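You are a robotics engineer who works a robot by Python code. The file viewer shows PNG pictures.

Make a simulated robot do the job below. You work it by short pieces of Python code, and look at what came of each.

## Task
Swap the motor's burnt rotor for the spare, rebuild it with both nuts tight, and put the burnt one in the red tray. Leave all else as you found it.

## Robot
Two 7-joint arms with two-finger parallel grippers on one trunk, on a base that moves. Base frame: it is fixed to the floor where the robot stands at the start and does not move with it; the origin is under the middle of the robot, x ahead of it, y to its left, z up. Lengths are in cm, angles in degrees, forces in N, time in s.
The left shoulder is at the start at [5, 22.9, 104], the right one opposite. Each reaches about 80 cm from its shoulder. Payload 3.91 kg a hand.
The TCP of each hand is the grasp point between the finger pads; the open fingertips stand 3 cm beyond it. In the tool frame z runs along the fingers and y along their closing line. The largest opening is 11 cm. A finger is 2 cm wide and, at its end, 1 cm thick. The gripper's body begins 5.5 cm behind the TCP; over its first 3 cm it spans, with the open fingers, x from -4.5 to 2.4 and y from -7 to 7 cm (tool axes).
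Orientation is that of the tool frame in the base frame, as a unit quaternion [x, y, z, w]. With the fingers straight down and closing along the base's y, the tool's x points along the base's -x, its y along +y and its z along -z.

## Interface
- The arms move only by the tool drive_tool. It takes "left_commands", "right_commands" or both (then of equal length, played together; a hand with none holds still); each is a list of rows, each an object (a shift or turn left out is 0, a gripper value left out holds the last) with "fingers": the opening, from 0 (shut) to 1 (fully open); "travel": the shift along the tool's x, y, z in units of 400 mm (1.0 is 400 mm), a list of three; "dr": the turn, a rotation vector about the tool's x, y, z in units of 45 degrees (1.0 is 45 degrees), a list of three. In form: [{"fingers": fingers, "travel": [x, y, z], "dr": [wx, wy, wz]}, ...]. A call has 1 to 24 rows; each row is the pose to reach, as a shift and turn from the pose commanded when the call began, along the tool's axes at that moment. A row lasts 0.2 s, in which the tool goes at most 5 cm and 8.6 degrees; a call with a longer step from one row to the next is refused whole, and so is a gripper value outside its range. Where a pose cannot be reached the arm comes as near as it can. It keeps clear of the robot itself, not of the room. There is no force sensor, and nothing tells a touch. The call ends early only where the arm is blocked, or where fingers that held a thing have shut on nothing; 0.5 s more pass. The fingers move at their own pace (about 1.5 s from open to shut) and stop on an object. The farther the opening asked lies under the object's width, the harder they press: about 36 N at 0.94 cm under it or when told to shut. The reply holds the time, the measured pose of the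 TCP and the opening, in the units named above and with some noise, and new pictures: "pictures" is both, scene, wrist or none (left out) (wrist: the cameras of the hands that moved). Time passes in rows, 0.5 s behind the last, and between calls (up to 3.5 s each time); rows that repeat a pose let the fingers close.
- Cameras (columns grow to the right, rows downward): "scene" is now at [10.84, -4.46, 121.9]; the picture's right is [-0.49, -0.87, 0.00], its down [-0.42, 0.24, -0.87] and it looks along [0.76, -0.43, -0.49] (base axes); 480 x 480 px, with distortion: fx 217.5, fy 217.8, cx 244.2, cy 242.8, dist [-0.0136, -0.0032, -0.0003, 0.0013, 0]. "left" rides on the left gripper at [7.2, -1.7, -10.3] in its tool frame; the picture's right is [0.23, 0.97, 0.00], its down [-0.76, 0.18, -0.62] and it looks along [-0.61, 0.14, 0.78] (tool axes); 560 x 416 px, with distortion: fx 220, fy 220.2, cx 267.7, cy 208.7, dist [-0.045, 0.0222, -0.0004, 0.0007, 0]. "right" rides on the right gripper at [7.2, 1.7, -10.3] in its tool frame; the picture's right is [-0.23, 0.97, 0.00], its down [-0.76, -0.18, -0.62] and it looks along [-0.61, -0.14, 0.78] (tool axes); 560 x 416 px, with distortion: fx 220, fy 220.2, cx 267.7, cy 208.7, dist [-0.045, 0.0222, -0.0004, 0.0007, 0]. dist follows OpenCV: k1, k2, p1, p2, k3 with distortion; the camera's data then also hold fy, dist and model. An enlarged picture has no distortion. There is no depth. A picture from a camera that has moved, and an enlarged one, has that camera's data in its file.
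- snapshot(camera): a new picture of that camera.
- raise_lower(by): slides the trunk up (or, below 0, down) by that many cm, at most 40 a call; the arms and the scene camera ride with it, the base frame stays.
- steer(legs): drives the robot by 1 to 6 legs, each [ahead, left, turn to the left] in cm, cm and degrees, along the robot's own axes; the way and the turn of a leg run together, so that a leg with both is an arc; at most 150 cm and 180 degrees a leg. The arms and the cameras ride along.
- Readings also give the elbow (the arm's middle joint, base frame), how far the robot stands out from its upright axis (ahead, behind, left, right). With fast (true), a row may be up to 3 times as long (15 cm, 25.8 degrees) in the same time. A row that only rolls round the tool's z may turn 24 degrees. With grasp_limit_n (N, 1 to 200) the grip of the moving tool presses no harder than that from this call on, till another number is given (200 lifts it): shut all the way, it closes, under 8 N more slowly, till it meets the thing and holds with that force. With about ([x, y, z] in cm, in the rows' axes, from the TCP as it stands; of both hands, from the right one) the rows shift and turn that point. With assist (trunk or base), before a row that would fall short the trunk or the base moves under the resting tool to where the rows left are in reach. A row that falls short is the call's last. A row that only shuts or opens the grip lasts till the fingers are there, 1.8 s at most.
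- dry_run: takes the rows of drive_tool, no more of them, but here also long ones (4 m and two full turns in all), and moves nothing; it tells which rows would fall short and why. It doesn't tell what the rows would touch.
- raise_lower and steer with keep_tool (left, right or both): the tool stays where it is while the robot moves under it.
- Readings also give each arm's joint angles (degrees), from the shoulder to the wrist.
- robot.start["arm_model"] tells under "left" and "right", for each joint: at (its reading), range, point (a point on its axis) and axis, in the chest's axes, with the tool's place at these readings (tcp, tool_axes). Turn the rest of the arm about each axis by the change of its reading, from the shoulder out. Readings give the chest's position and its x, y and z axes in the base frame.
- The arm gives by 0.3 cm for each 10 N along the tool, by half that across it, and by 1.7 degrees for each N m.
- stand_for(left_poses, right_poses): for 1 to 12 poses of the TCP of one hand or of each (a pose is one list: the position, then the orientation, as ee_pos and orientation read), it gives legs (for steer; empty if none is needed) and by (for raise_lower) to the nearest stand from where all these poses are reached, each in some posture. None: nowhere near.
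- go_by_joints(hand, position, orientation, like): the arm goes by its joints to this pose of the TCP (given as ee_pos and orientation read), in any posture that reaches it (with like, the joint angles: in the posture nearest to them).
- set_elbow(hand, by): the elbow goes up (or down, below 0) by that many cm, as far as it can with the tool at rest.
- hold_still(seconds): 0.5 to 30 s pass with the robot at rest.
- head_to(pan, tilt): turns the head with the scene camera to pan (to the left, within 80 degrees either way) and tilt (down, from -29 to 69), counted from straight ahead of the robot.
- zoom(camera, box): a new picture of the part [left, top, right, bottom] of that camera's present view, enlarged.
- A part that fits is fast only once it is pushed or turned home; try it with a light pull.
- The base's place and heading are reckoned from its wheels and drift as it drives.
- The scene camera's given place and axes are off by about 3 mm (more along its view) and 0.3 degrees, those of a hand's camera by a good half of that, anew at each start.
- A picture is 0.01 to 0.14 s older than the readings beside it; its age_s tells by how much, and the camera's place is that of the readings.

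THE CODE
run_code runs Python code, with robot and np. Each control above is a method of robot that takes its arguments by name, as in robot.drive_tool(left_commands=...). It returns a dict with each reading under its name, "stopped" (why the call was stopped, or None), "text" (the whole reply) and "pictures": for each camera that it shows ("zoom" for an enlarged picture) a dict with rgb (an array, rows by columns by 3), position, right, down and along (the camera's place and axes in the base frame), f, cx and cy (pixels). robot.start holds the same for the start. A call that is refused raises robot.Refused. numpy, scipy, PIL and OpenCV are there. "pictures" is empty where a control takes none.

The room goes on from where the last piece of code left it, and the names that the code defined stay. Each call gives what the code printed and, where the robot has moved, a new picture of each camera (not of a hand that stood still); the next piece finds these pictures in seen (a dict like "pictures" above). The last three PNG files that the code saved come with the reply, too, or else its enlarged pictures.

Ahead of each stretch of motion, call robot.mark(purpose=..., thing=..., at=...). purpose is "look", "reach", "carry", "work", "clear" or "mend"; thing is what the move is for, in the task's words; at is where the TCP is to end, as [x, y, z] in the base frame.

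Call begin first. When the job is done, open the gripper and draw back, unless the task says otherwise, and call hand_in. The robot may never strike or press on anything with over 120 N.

Request:
begin()

```text
The code runs in /workdir/runs/start0.
time_s: 0.0
left_ee_pos: [34.86, -4.83, 109.66]
left_orientation: [0.0, 1.0, 0.0, 0.0]
left_opening: 11.0
left_joint angles: [111.0, 2.2, -67.1, 84.9, -69.3, 114.0, -88.6]
left_elbow: [33.6, 22.39, 116.04]
right_ee_pos: [33.19, -49.01, 99.44]
right_orientation: [0.0, 1.0, -0.001, 0.0]
right_opening: 11.0
right_joint angles: [17.7, 112.2, -9.2, 103.3, 112.8, -94.2, 8.9]
right_elbow: [3.53, -51.79, 115.41]
trunk travel left (down, up): [-26.0, 24.3]
robot x, y, heading: [-0.07, -0.01, 0.1]
stands out: [40.7, 29.5, 29.5, 58.0]
chest position: [-0.01, -0.13, 103.88]
chest axes: [[1.0, 0.0, 0.0], [0.0, 1.0, 0.0], [0.0, 0.0, 1.0]]
head pan, tilt: [-29.4, 29.1]
at 0 s; pictures: scene, right, left
```

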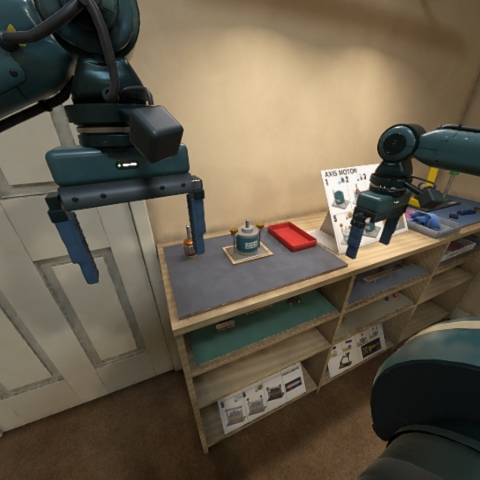

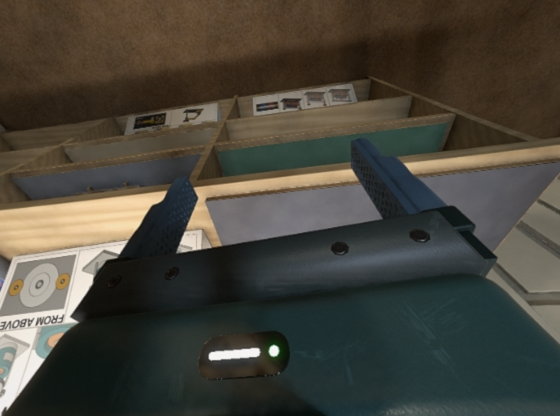

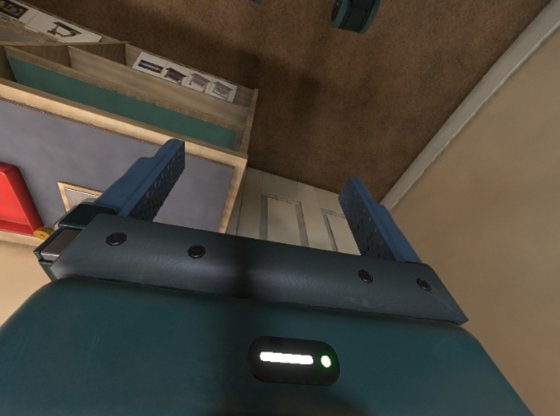

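```python
from PIL import Image
def sv(p,name): Image.fromarray(p['rgb']).save(name)
z=robot.zoom(camera='scene',box=[170,190,290,310]); sv(z['pictures']['zoom'],'a.png')
z=robot.zoom(camera='scene',box=[310,150,420,260]); sv(z['pictures']['zoom'],'b.png')
z=robot.zoom(camera='scene',box=[210,200,290,280]); sv(z['pictures']['zoom'],'c.png')
print(z['text']); print({k:v for k,v in z['pictures']['zoom'].items() if k!='rgb'}, z['pictures']['zoom']['rgb'].shape)
print(robot.start.keys()); print(robot.start['arm_model'])
```

```text
5.99 times; it has an f, cx and cy of its own
{'position': array([ 10.84,  -4.46, 121.9 ]), 'right': array([-0.4912, -0.8711,  0.    ]), 'down': array([-0.4238,  0.239 , -0.8737]), 'along': array([ 0.761 , -0.4291, -0.4865]), 'f': 1303.8, 'cx': 205.2, 'cy': 256.9, 'age_s': 0.019} (480, 480, 3)
dict_keys(['stopped', 'text', 'time_s', 'left_ee_pos', 'left_orientation', 'left_opening', 'left_joint angles', 'left_elbow', 'right_ee_pos', 'right_orientation', 'right_opening', 'right_joint angles', 'right_elbow', 'trunk travel left (down, up)', 'robot x, y, heading', 'stands out', 'chest position', 'chest axes', 'head pan, tilt', 'pictures', 'arm_model'])
{'left': {'at': [111.0, 2.19, -67.08, 84.88, -69.31, 113.99, -88.57], 'range': [[-66.0, 170.0], [-23.0, 147.0], [-147.0, 147.0], [2.0, 144.0], [-164.0, 164.0], [-115.0, 115.0], [-172.0, 172.0]], 'point': [[5.0, 16.46, 0.0], [5.0, 22.9, 0.0], [13.68, 23.26, 3.33], [33.71, 22.24, 11.85], [35.36, 13.72, 16.4], [34.9, -4.91, 24.7], [34.9, -4.91, 19.2]], 'axis': [[0.0, -1.0, 0.0], [-0.3584, 0.0, 0.9336], [-0.9329, -0.0382, -0.3581], [0.344, -0.3891, -0.8546], [0.0229, 0.9133, -0.4066], [0.9997, -0.0249, 0.0003], [-0.0003, 0.0, 1.0]], 'slides': [False, False, False, False, False, False, False], 'tcp': [34.9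, -4.91, 5.7], 'tool_axes': [[-1.0, -0.0001, -0.0003], [-0.0001, 1.0, 0.0], [0.0003, 0.0, -1.0]]}, 'right': {'at': [17.75, 112.2, -9.22, 103.26, 112.83, -94.17, 8.85], 'range': [[-66.0, 170.0], [-23.0, 147.0], [-147.0, 147.0], [2.0, 144.0], [-164.0, 164.0], [-115.0, 115.0], [-172.0, 172.0]], 'point': [[5.0, -16.46, 0.0], [5.0, -22.9, 0.0], [3.93, -31.51, 3.35], [3.4, -51.72, 11.48], [13.09, -52.08, 12.95], [33.19, -48.95, 14.43], [33.19, -48.95, 8.93]], 'axis': [[0.0, -1.0, 0.0], [-0.9524, 0.0, -0.3049], [-0.1152, -0.9259, 0.3599], [-0.126, 0.373, 0.9192], [0.9855, 0.1534, 0.0728], [0.1538, -0.9881, -0.0001], [0.0001, 0.0001, -1.0]], 'slides': [False, False, False, False, False, False, False], 'tcp': [33.19, -48.95, -4.57], 'tool_axes': [[-1.0, 0.0001, -0.0001], [0.0001, 1.0, 0.0001], [0.0001, 0.0001, -1.0]]}}
at 0 s; pictures: a.png, b.png, c.png
```

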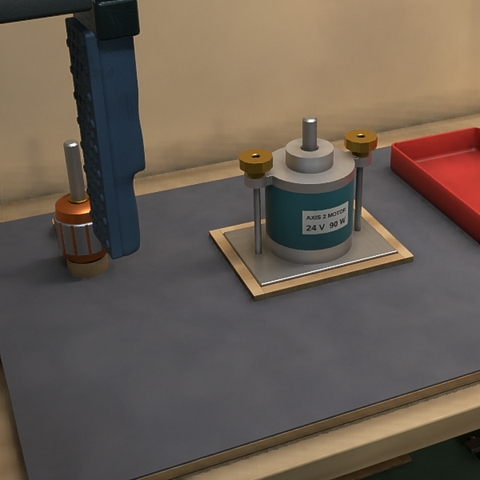

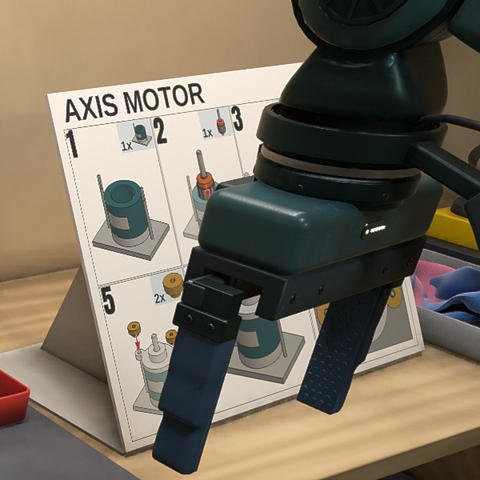

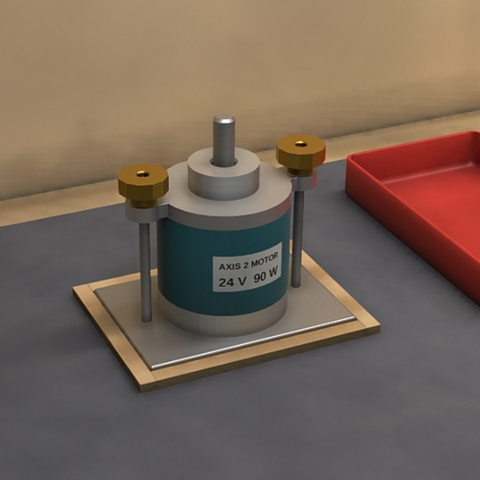

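```python
z=robot.zoom(camera='right',box=[0,230,150,380]); Image.fromarray(z['pictures']['zoom']['rgb']).rotate(180).save('a.png')
z=robot.zoom(camera='scene',box=[315,160,395,240]); Image.fromarray(z['pictures']['zoom']['rgb']).resize((960,960),Image.LANCZOS).save('b.png')
z=robot.zoom(camera='left',box=[0,130,150,280]); sv(z['pictures']['zoom'],'c.png')
for c,p in robot.start['pictures'].items(): print(c,{k:v for k,v in p.items() if k!='rgb'})
```

```text
scene {'position': array([ 10.84,  -4.46, 121.9 ]), 'right': array([-0.4912, -0.8711,  0.    ]), 'down': array([-0.4238,  0.239 , -0.8737]), 'along': array([ 0.761 , -0.4291, -0.4865]), 'f': 217.5, 'cx': 244.2, 'cy': 242.8, 'fy': 217.8, 'dist': array([-0.0136, -0.0032, -0.0003,  0.0013,  0.    ]), 'model': 'radial', 'age_s': 0.019}
right {'position': array([ 26.12, -47.39, 109.8 ]), 'right': array([ 2.277e-01,  9.737e-01, -3.000e-04]), 'down': array([ 0.7615, -0.1779,  0.6233]), 'along': array([ 0.6069, -0.1422, -0.7819]), 'f': 220.0, 'cx': 267.7, 'cy': 208.7, 'fy': 220.2, 'dist': array([-0.045 ,  0.0222, -0.0004,  0.0007,  0.    ]), 'model': 'radial', 'age_s': 0.03}
left {'position': array([ 27.68,  -6.56, 119.97]), 'right': array([-2.283e-01,  9.736e-01, -9.000e-04]), 'down': array([0.7617, 0.1792, 0.6227]), 'along': array([ 0.6063,  0.1415, -0.7825]), 'f': 220.0, 'cx': 267.7, 'cy': 208.7, 'fy': 220.2, 'dist': array([-0.045 ,  0.0222, -0.0004,  0.0007,  0.    ]), 'model': 'radial', 'age_s': 0.047}
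at 0 s; pictures: a.png, b.png, c.png
```

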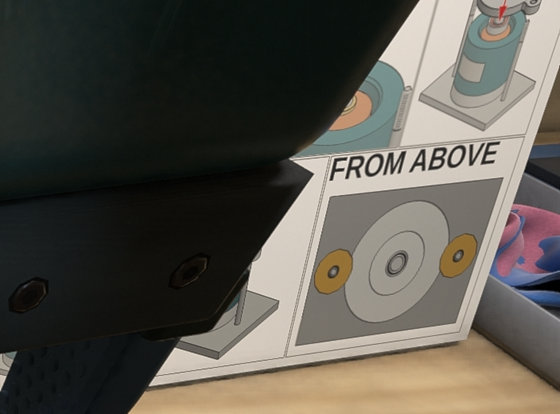

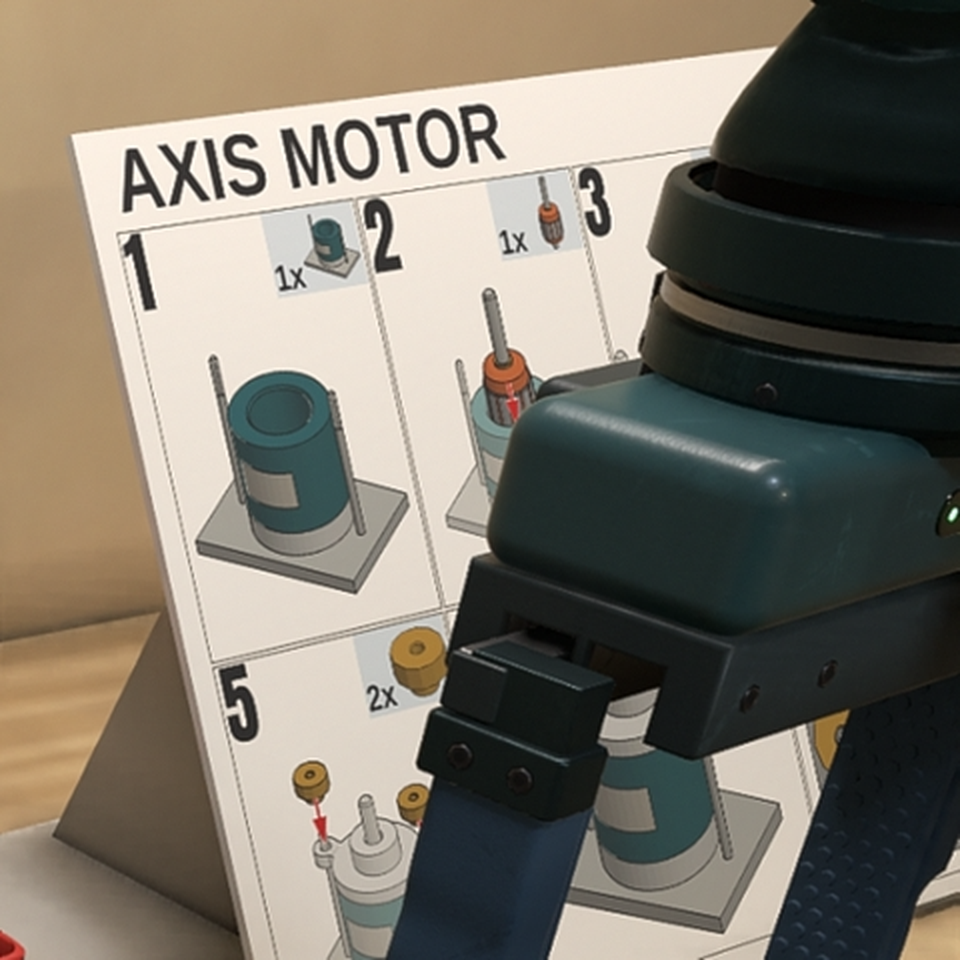

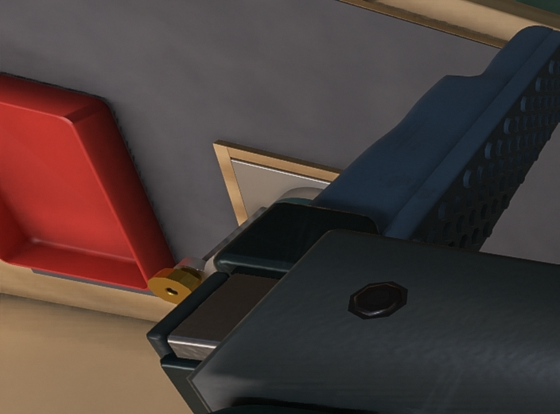

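```python
import cv2
from scipy.spatial.transform import Rotation as Rot
np.set_printoptions(precision=2,suppress=True)
def ray(p,u,v):
    K=np.array([[p['f'],0,p['cx']],[0,p.get('fy',p['f']),p['cy']],[0,0,1.]])
    d=np.array(p.get('dist',np.zeros(5)),float)
    x,y=cv2.undistortPoints(np.array([[[u,v]]],float),K,d)[0,0]
    r=np.array(p['right'])*x+np.array(p['down'])*y+np.array(p['along'])
    return np.array(p['position'],float),r/np.linalg.norm(r)
def onz(p,u,v,z):
    o,r=ray(p,u,v); return o+r*(z-o[2])/r[2]
def tri(*obs):
    A=np.zeros((3,3));b=np.zeros(3);R=[]
    for p,u,v in obs:
        o,r=ray(p,u,v);M=np.eye(3)-np.outer(r,r);A+=M;b+=M@o;R.append((o,M))
    X=np.linalg.solve(A,b)
    return X,[round(float(np.linalg.norm(M@(X-o))),2) for o,M in R]
def proj(p,X):
    X=np.atleast_2d(np.array(X,float))-np.array(p['position'])
    c=np.stack([X@p['right'],X@p['down'],X@p['along']],1)
    K=np.array([[p['f'],0,p['cx']],[0,p.get('fy',p['f']),p['cy']],[0,0,1.]])
    return cv2.projectPoints(c,np.zeros(3),np.zeros(3),K,np.array(p.get('dist',np.zeros(5)),float))[0][:,0]
def zm(cam,box,name=None,scale=1):
    p=robot.zoom(camera=cam,box=[int(round(b)) for b in box])['pictures']['zoom']
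    if name:
        im=Image.fromarray(p['rgb'])
        if scale!=1: im=im.resize((int(im.width*scale),int(im.height*scale)),Image.LANCZOS)
        im.save(name)
    return p
S0=robot.start['pictures']
sm=zm('scene',[210,200,290,280]); lm=zm('left',[0,130,150,280])
print('nutR',tri((sm,301,144),(lm,171,291)))
print('frame corner',tri((sm,381,325),(lm,214,143)))
print('mat corner FR', tri((S0['scene'],347,264),(S0['right'],206,200)))
print('bench corner FL', tri((S0['scene'],172,331),(S0['left'],247,159)))
```

```text
nutR (array([ 64.61, -40.49,  92.64]), [0.35, 0.35])
frame corner (array([ 59.06, -42.45,  83.52]), [0.38, 0.38])
mat corner FR (array([ 44.42, -61.6 ,  81.83]), [0.45, 0.45])
bench corner FL (array([46.25, -6.29, 82.29]), [0.1, 0.1])
at 0 s; pictures: 008_zoom.png, 009_zoom.png
```

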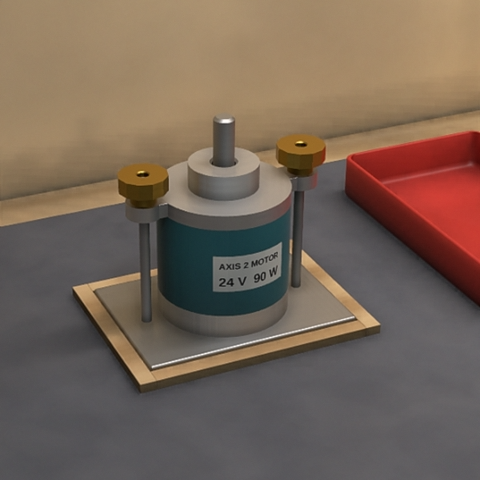

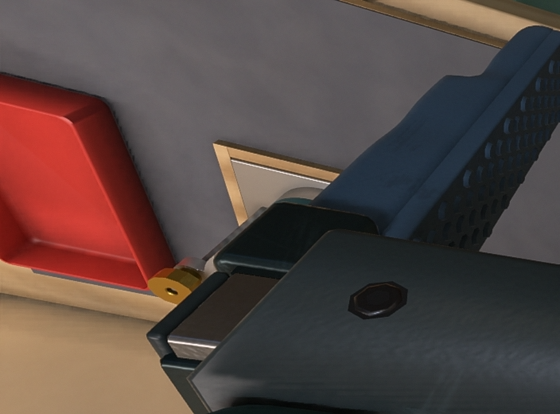

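```python
s=S0['scene']
for n,(u,v) in dict(matFL=(178,318),matFR=(347,264),matBL=(163,247),benchFL=(172,331),rotor=(191,257),trayFL=(293,250),trayFR=(317,244),trayBL=(268,232),cardL=(338,254),cardR=(408,231)).items(): print(n,onz(s,u,v,82.5))
for n,(u,v) in dict(FL=(140,385),FR=(381,325),BL=(73,288)).items(): print(n,onz(sm,u,v,83.2))
print('nuts',onz(sm,143,174,92.6),onz(sm,301,144,92.6))
print(robot.stand_for(left_poses=[[66,-36,92,0,1,0,0],[66,-36,110,0,1,0,0],[72,-18,92,0,1,0,0],[64,-55,88,0,1,0,0]]))
print(robot.stand_for(right_poses=[[66,-36,92,0,1,0,0],[66,-36,110,0,1,0,0],[72,-18,92,0,1,0,0],[64,-55,88,0,1,0,0]]))
Image.fromarray(s['rgb']).resize((1200,1200),Image.LANCZOS).save('a.png')
zm('scene',[150,200,230,280],'b.png',2)
```

```text
matFL [48.99 -8.44 82.5 ]
matFR [ 44.4  -60.83  82.5 ]
matBL [ 84.16 -12.14  82.5 ]
benchFL [46.04 -6.37 82.5 ]
rotor [ 72.72 -18.96  82.5 ]
trayFL [ 59.52 -51.6   82.5 ]
trayFR [ 58.49 -62.15  82.5 ]
trayBL [ 75.59 -52.13  82.5 ]
cardL [ 49.91 -63.23  82.5 ]
cardR [  47.81 -103.37   82.5 ]
FL [ 61.14 -28.94  83.2 ]
FR [ 59.76 -43.3   83.2 ]
BL [ 71.92 -30.02  83.2 ]
nuts [ 66.01 -31.84  92.6 ] [ 65.16 -41.1   92.6 ]
{'stopped': None, 'text': 'legs: [[15.0, -22.5, 0.0], [0.0, 0.0, -60.0]]\nby: 0.0', 'legs': [[15.0, -22.5, 0.0], [0.0, 0.0, -60.0]], 'by': 0.0, 'pictures': {}}
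{'stopped': None, 'text': 'legs: [[15.0, -7.5, 0.0], [0.0, 0.0, 15.0]]\nby: 0.0', 'legs': [[15.0, -7.5, 0.0], [0.0, 0.0, 15.0]], 'by': 0.0, 'pictures': {}}
at 0 s; pictures: scene, a.png, b.png
```

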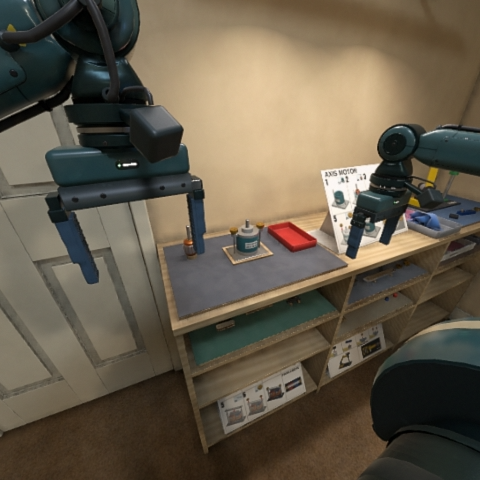

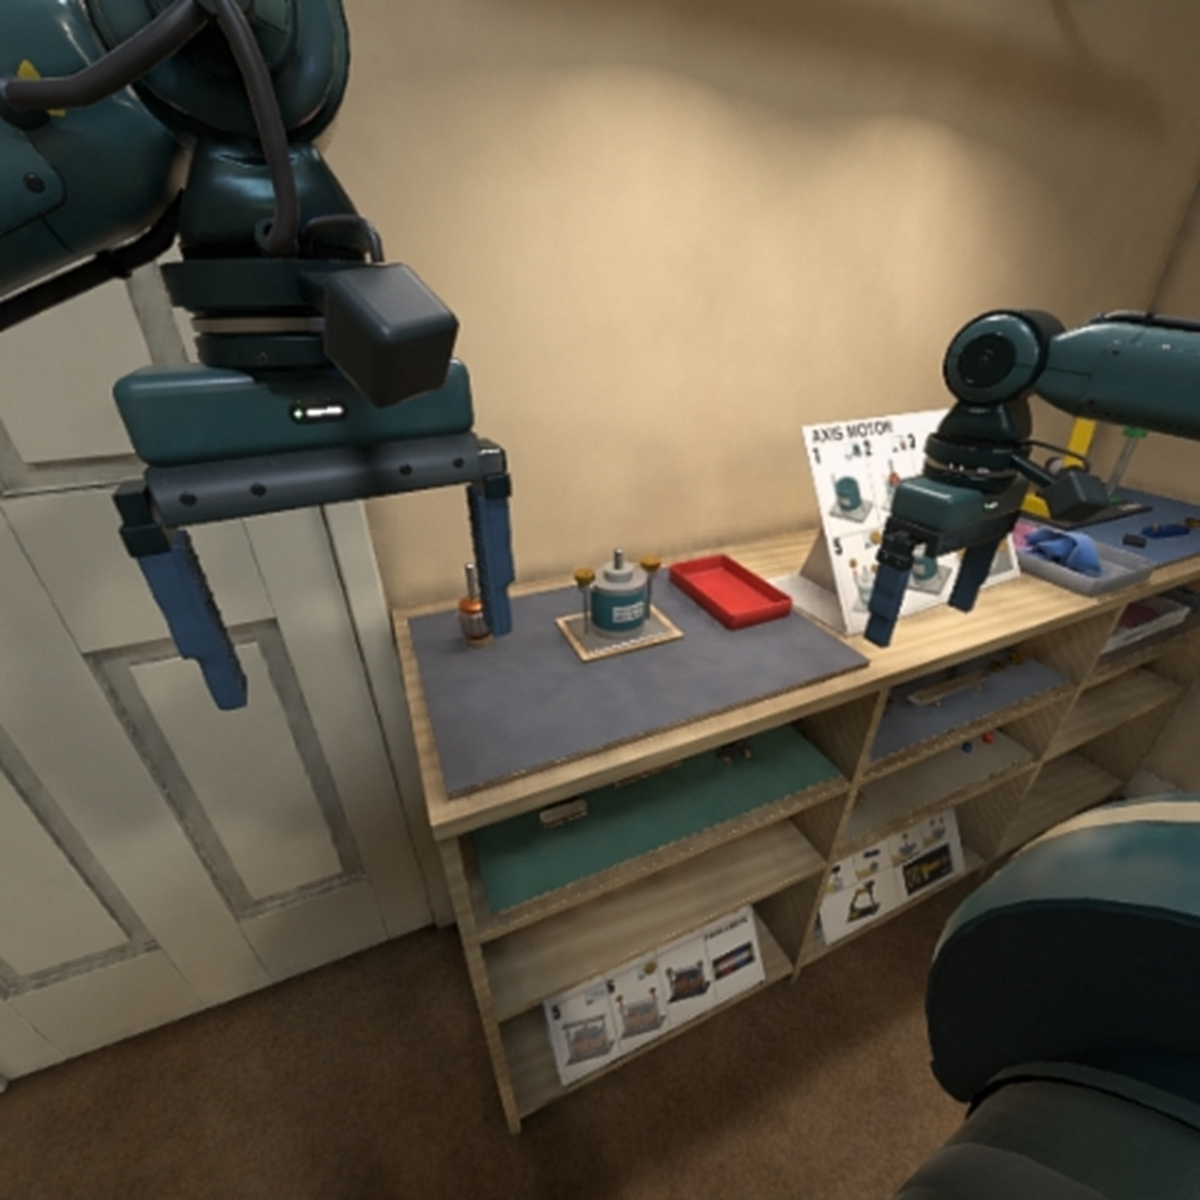

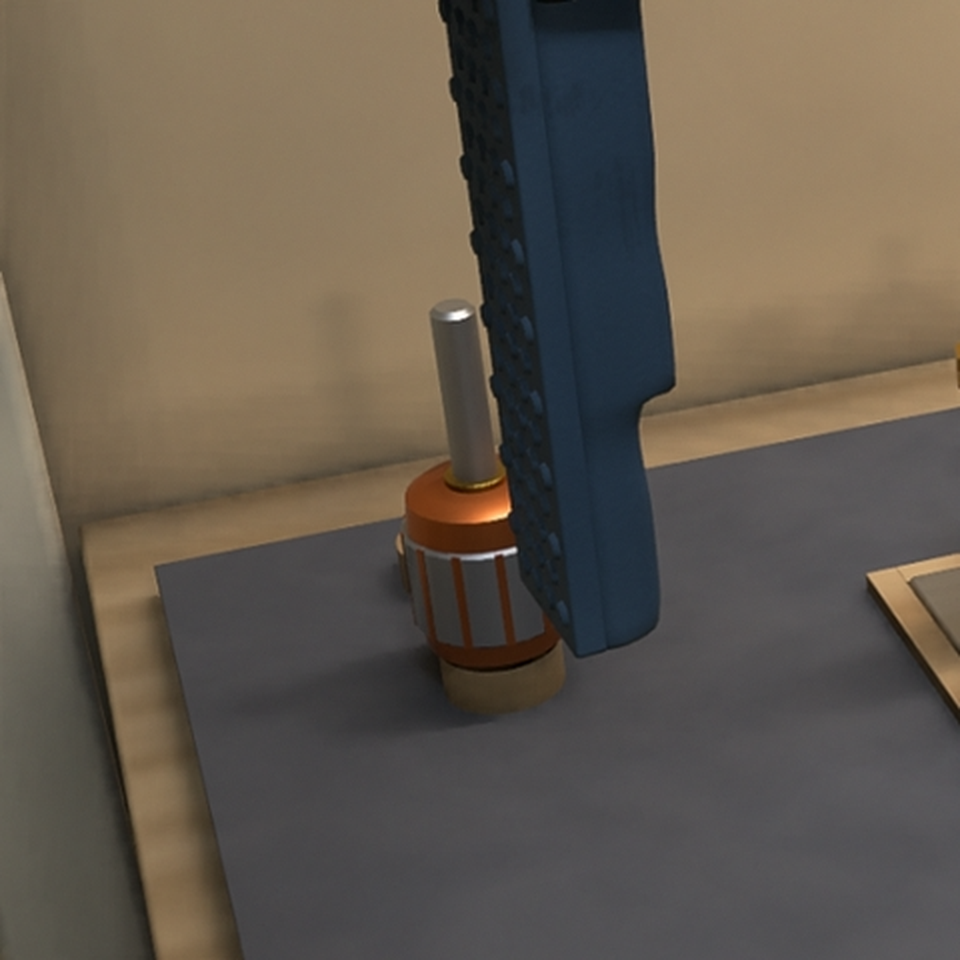

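```python
robot.mark(purpose='reach',thing='motor',at=[44.6,-38.4,109.7])
r=robot.steer(legs=[[11.4,-30.0,-5.0]])
print(r['text'])
```

```text
time_s: 3.2
left_ee_pos: [44.26, -36.99, 109.73]
left_orientation: [0.042, 0.999, 0.0, 0.001]
left_opening: 11.0
left_joint angles: [111.0, 2.2, -67.1, 84.9, -69.3, 114.0, -88.6]
left_elbow: [45.28, -9.79, 115.78]
right_ee_pos: [38.81, -80.93, 99.49]
right_orientation: [0.042, 0.999, 0.0, 0.0]
right_opening: 11.0
right_joint angles: [17.7, 112.2, -9.2, 103.3, 112.8, -94.2, 8.9]
right_elbow: [8.91, -81.07, 115.2]
trunk travel left (down, up): [-26.0, 24.3]
robot x, y, heading: [10.0, -29.15, -4.8]
stands out: [40.6, 29.5, 29.5, 58.0]
chest position: [9.93, -29.37, 103.91]
chest axes: [[0.9965, -0.0837, 0.0001], [0.0837, 0.9965, -0.0003], [-0.0001, 0.0003, 1.0]]
head pan, tilt: [-29.4, 29.1]
at 3 s; pictures: scene, right, left
```

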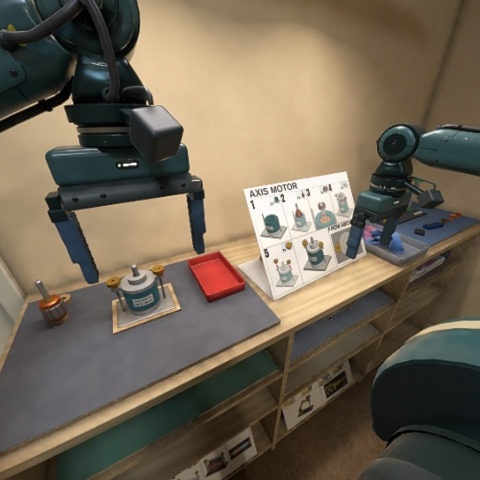

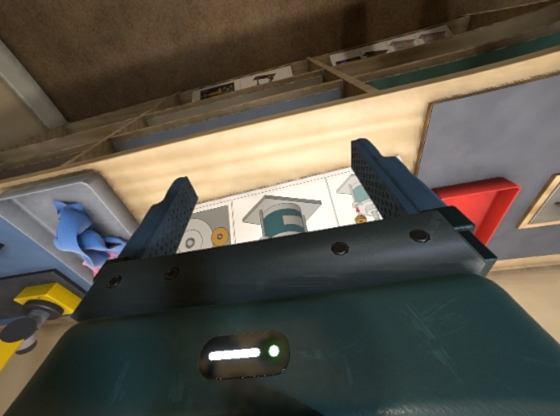

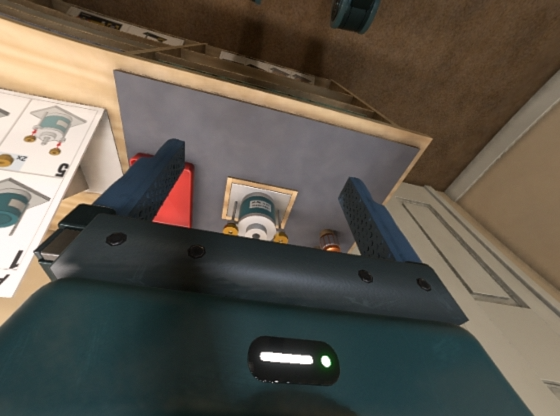

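```python
zm('scene',[240,165,375,300],'a.png',2)
zm('scene',[280,170,360,250],'b.png',2)
zm('scene',[260,220,340,300],'c.png',2)
```

```text
at 3 s; pictures: a.png, b.png, c.png
```

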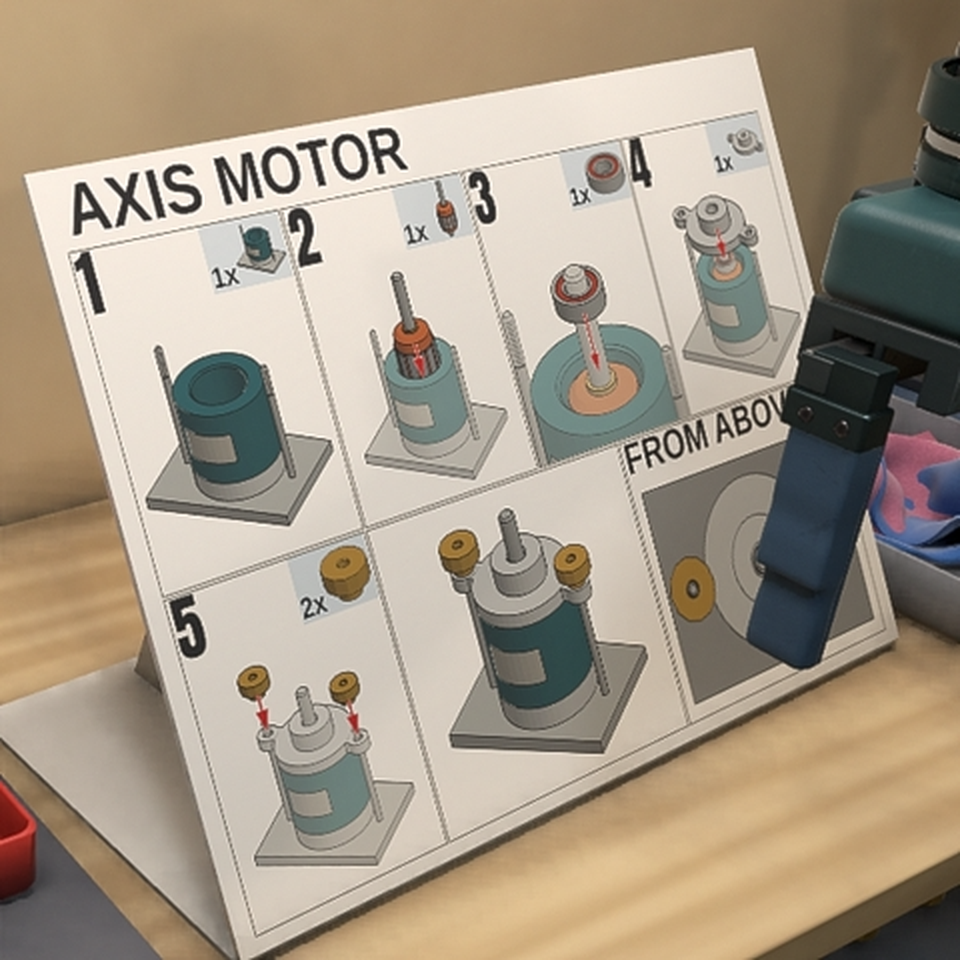

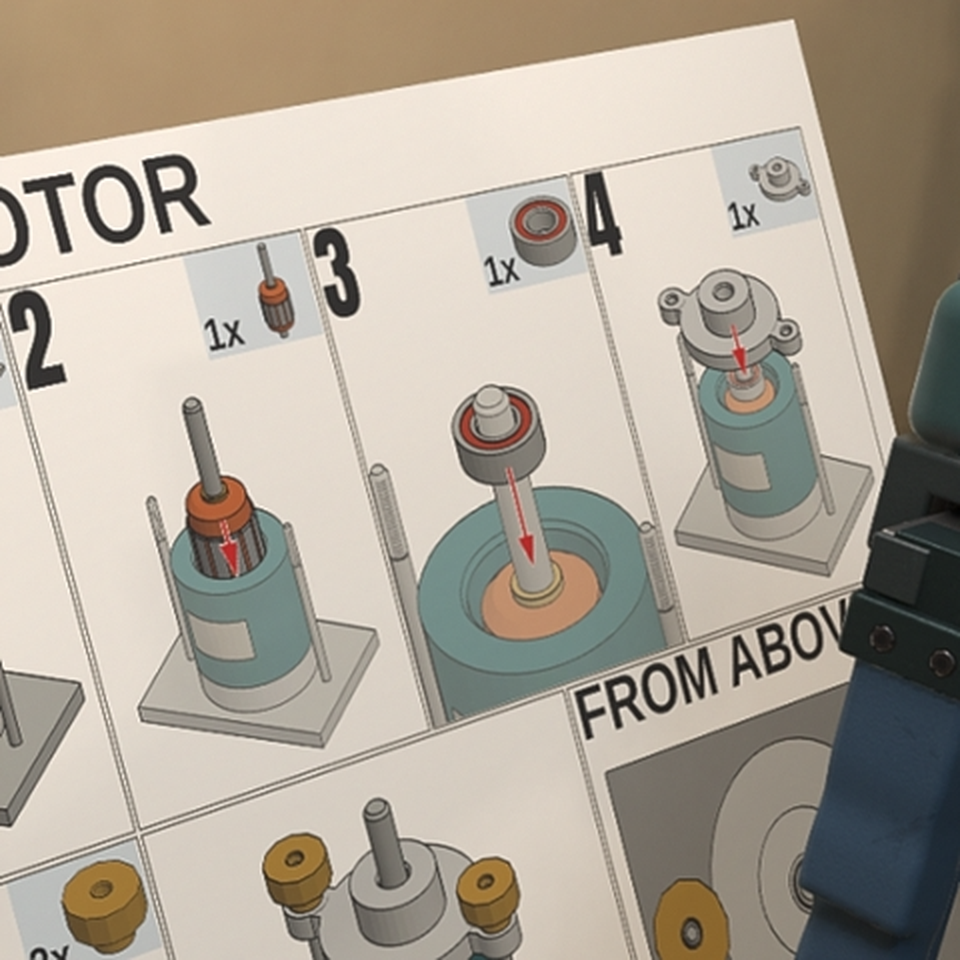

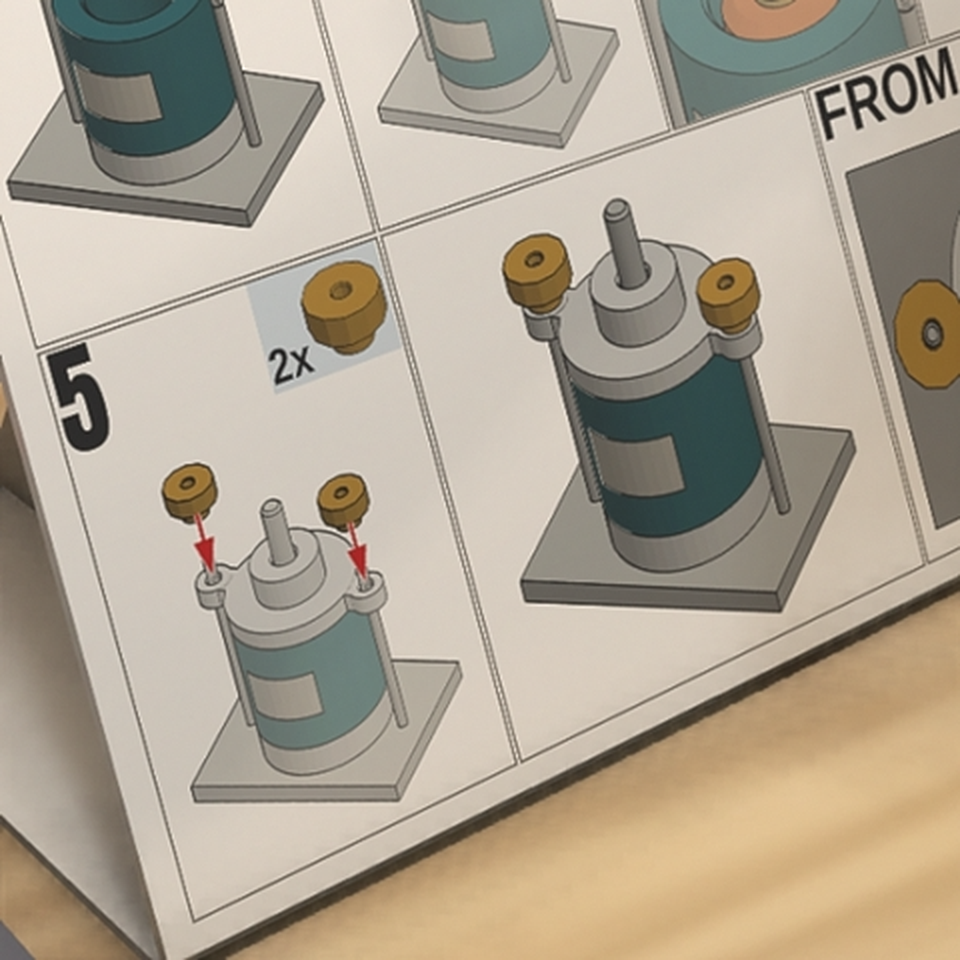

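```python
sm1=zm('scene',[100,255,182,337],'a.png',2)
sr1=zm('scene',[15,265,95,345],'b.png',2)
lm1=zm('left',[212,175,306,245],'c.png',2)
for p in (sm1,sr1,lm1): print({k:v for k,v in p.items() if k!='rgb'})
```

```text
{'position': array([ 20.36, -34.63, 121.9 ]), 'right': array([-0.56, -0.83,  0.  ]), 'down': array([-0.4 ,  0.27, -0.87]), 'along': array([ 0.72, -0.49, -0.49]), 'f': 1246.0, 'cx': 837.3, 'cy': -68.0, 'age_s': 0.018}
{'position': array([ 20.36, -34.63, 121.9 ]), 'right': array([-0.56, -0.83,  0.  ]), 'down': array([-0.4 ,  0.27, -0.87]), 'along': array([ 0.72, -0.49, -0.49]), 'f': 1219.0, 'cx': 1324.9, 'cy': -117.6, 'age_s': 0.018}
{'position': array([ 36.87, -38.27, 120.01]), 'right': array([-0.15,  0.99, -0.  ]), 'down': array([0.77, 0.12, 0.62]), 'along': array([ 0.62,  0.09, -0.78]), 'f': 1295.6, 'cx': 331.7, 'cy': 199.1, 'age_s': 0.046}
at 3 s; pictures: a.png, b.png, c.png
```

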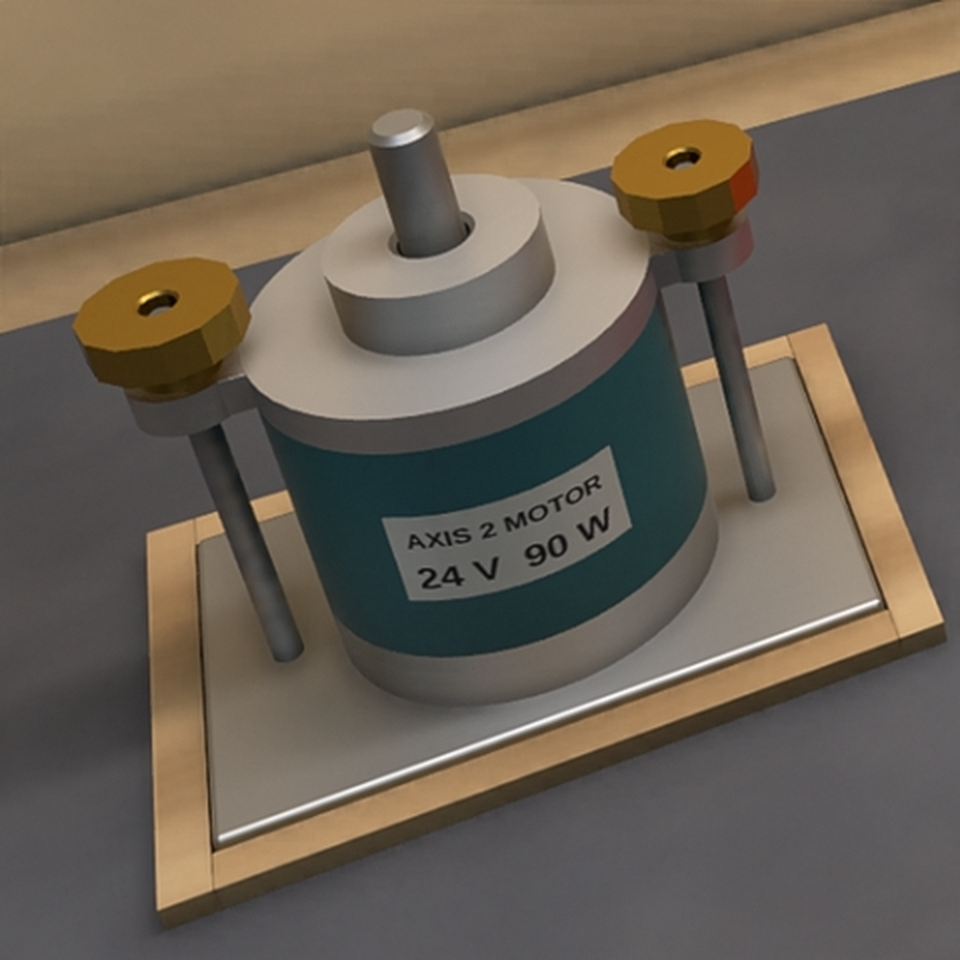

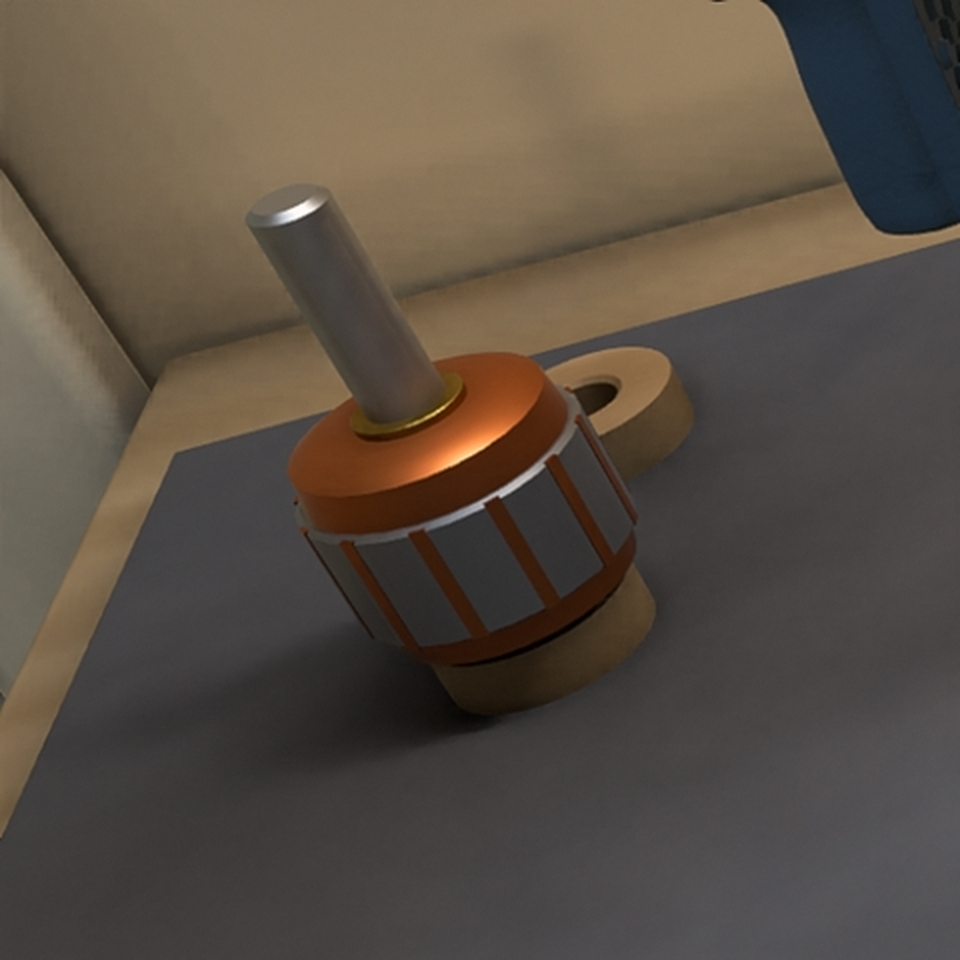

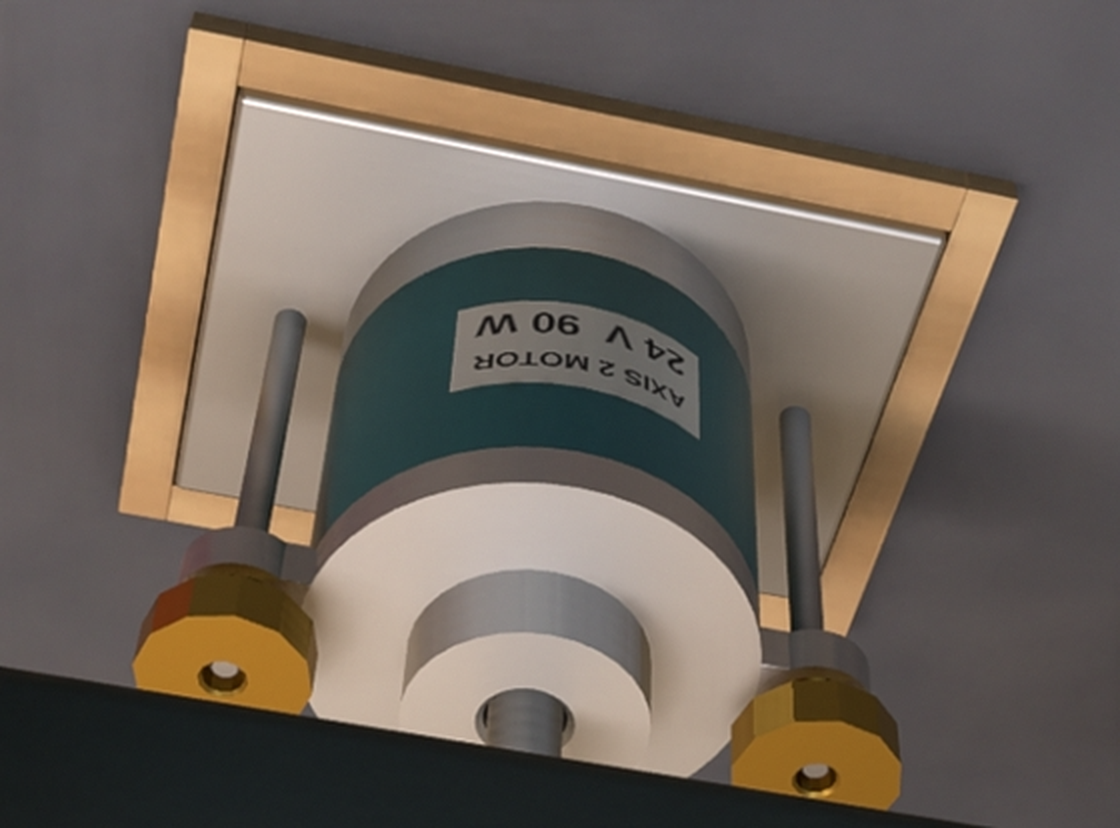

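```python
def h(p,U,V,s=2): return (p,(U+.5)/s-.5,(V+.5)/s-.5)
pts=dict(nutR=((682,157),(224,676)),nutL=((157,303),(815,778)),frFR=((944,623),(190,28)),frFL=((157,910),(1018,198)),frBR=((826,324),(119,512)),
 frFRb=((947,641),(196,12)),frFLb=((167,927),(1018,185)),labTL=((382,517),(700,438)),labTR=((610,446),(450,392)),labBL=((409,600),(698,348)),labBR=((632,526),(458,310)),boss=((432,235),(525,720)),studR=((762,494),(290,320)),studL=((288,653),(794,417)))
for n,(a,b) in pts.items(): print(n,tri(h(sm1,*a),h(lm1,*b)))
AM=robot.start['arm_model']
def fk(hand,q,full=False):
    m=AM[hand];T=np.eye(4);P=[]
    for i in range(7):
        P.append((T@np.r_[m['point'][i],1])[:3])
        R=Rot.from_rotvec(np.array(m['axis'][i])*np.radians(q[i]-m['at'][i])).as_matrix();p=np.array(m['point'][i])
        A=np.eye(4);A[:3,:3]=R;A[:3,3]=p-R@p;T=T@A
    pos=(T@np.r_[m['tcp'],1])[:3];R=T[:3,:3]@np.array(m['tool_axes']).T
    return (pos,R,P) if full else (pos,R)
for hnd in AM:
    P=np.array(AM[hnd]['point']);print(np.linalg.norm(P[3]-P[1]),np.linalg.norm(P[5]-P[3]))
    q=list(AM[hnd]['at']);best=0
    for a in range(2,40,2):
        q[3]=a;_,_,PP=fk(hnd,q,True);print(a,round(np.linalg.norm(PP[5]-PP[1]),1),end='; ')
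    print()
last=r
```

```text
nutR (array([ 63.61, -40.78,  93.61]), [0.1, 0.1])
nutL (array([ 64.77, -31.92,  93.32]), [0.02, 0.02])
frFR (array([ 58.84, -42.82,  84.09]), [0.14, 0.14])
frFL (array([ 60.07, -28.96,  84.14]), [0.05, 0.05])
frBR (array([ 68.98, -43.72,  84.46]), [0.13, 0.13])
frFRb (array([ 58.82, -42.8 ,  83.62]), [0.14, 0.14])
frFLb (array([ 60.09, -28.95,  83.68]), [0.1, 0.1])
labTL (array([ 61.65, -34.15,  89.45]), [0.07, 0.07])
labTR (array([ 61.4 , -38.04,  89.34]), [0.1, 0.1])
labBL (array([ 61.36, -34.18,  87.61]), [0.03, 0.03])
labBR (array([ 61.34, -38.05,  87.35]), [0.09, 0.09])
boss (array([ 64.23, -36.37,  93.26]), [0.05, 0.05])
studR (array([ 64.09, -40.85,  84.54]), [0.1, 0.1])
studL (array([ 65.05, -31.87,  84.39]), [0.05, 0.05])
31.066415950347412 30.060956405277594
2 61.1; 4 61.1; 6 61.1; 8 61.1; 10 61.1; 12 61.1; 14 61.0; 16 61.0; 18 60.9; 20 60.8; 22 60.6; 24 60.5; 26 60.3; 28 60.2; 30 60.0; 32 59.7; 34 59.5; 36 59.2; 38 59.0; 
31.06352845379932 30.063590936546486
2 61.1; 4 61.1; 6 61.1; 8 61.1; 10 61.1; 12 61.1; 14 61.0; 16 61.0; 18 60.9; 20 60.8; 22 60.6; 24 60.5; 26 60.3; 28 60.2; 30 60.0; 32 59.7; 34 59.5; 36 59.2; 38 59.0;
at 3 s; pictures: none, as the robot has not moved
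```

```python
robot.mark(purpose='reach',thing='motor',at=[44.3,-37.0,118.7])
r=robot.raise_lower(by=9)
robot.mark(purpose='look',thing='motor',at=[44.3,-37.0,118.7])
r=robot.head_to(pan=-3,tilt=42); last=r
print(r['text'])
for c in ('left','right','scene'):
    P=[robot.snapshot(camera=c) for i in range(5)]
    print(P[0].keys()); print(np.array([np.r_[p['pictures'][c]['position'],100*p['pictures'][c]['along']] for p in P]))
```

```text
time_s: 6.2
left_ee_pos: [44.23, -37.15, 118.59]
left_orientation: [0.042, 0.999, 0.0, 0.001]
left_opening: 11.0
left_joint angles: [111.0, 2.2, -67.1, 84.8, -69.3, 114.0, -88.6]
left_elbow: [45.56, -9.78, 124.69]
right_ee_pos: [38.87, -80.97, 108.48]
right_orientation: [0.042, 0.999, 0.0, 0.0]
right_opening: 11.0
right_joint angles: [17.7, 112.3, -9.2, 103.2, 112.9, -94.2, 8.8]
right_elbow: [8.96, -81.44, 124.38]
trunk travel left (down, up): [-35.0, 15.3]
robot x, y, heading: [10.01, -29.18, -4.8]
stands out: [40.6, 29.5, 29.5, 58.0]
chest position: [9.9, -29.39, 112.94]
chest axes: [[0.9965, -0.0838, 0.0], [0.0838, 0.9965, 0.0], [0.0, 0.0, 1.0]]
head pan, tilt: [-3.0, 41.9]
dict_keys(['stopped', 'text', 'taken', 'pictures'])
[[ 36.93 -38.23 129.02  61.73   8.97 -78.16]
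 [ 36.93 -38.23 129.02  61.73   8.97 -78.16]
 [ 36.93 -38.23 129.02  61.73   8.97 -78.16]
 [ 36.93 -38.23 129.02  61.73   8.97 -78.16]
 [ 36.93 -38.23 129.02  61.73   8.97 -78.16]]
dict_keys(['stopped', 'text', 'taken', 'pictures'])
[[ 31.95 -78.62 118.72  59.34 -19.19 -78.16]
 [ 31.95 -78.62 118.72  59.34 -19.19 -78.16]
 [ 31.95 -78.62 118.72  59.34 -19.19 -78.16]
 [ 31.95 -78.62 118.72  59.34 -19.19 -78.16]
 [ 31.95 -78.62 118.72  59.34 -19.19 -78.16]]
dict_keys(['stopped', 'text', 'taken', 'pictures'])
[[ 21.15 -30.72 128.91  73.69 -10.14 -66.84]
 [ 21.15 -30.72 128.91  73.69 -10.14 -66.84]
 [ 21.15 -30.72 128.91  73.69 -10.14 -66.84]
 [ 21.15 -30.72 128.91  73.69 -10.14 -66.84]
 [ 21.15 -30.72 128.91  73.69 -10.14 -66.84]]
at 6 s; pictures: scene, right, left
```

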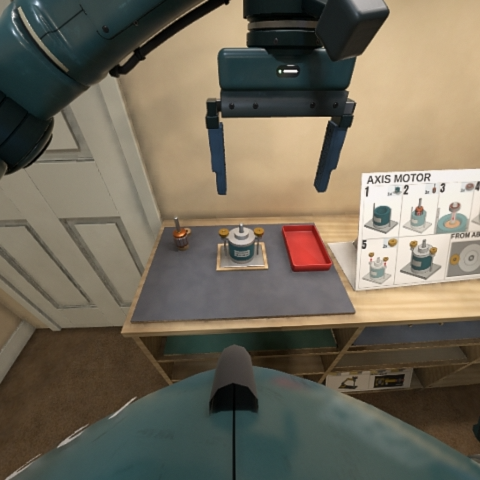

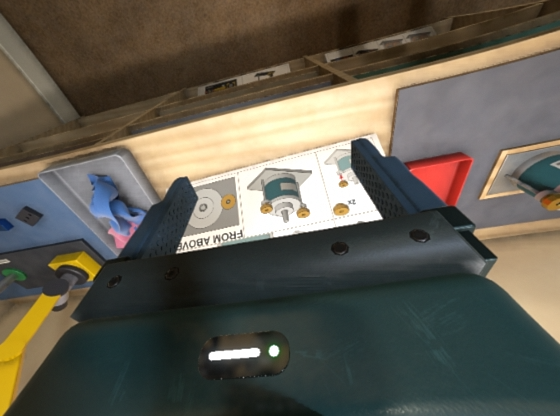

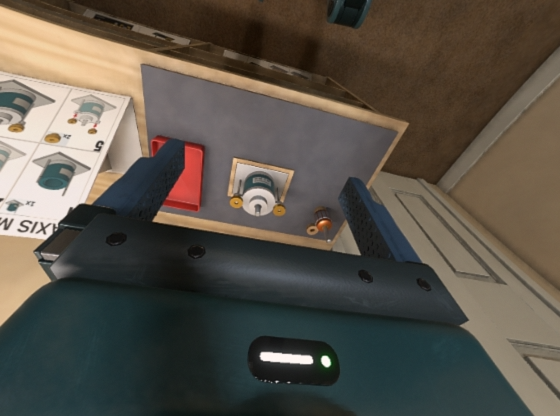

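```python
sm2=zm('scene',[202,205,282,285],'a.png',2)
lm2=zm('left',[213,152,307,222],'b.png',2)
rm2=zm('right',[466,140,560,220],'c.png',2)
```

```text
at 6 s; pictures: a.png, b.png, c.png
```

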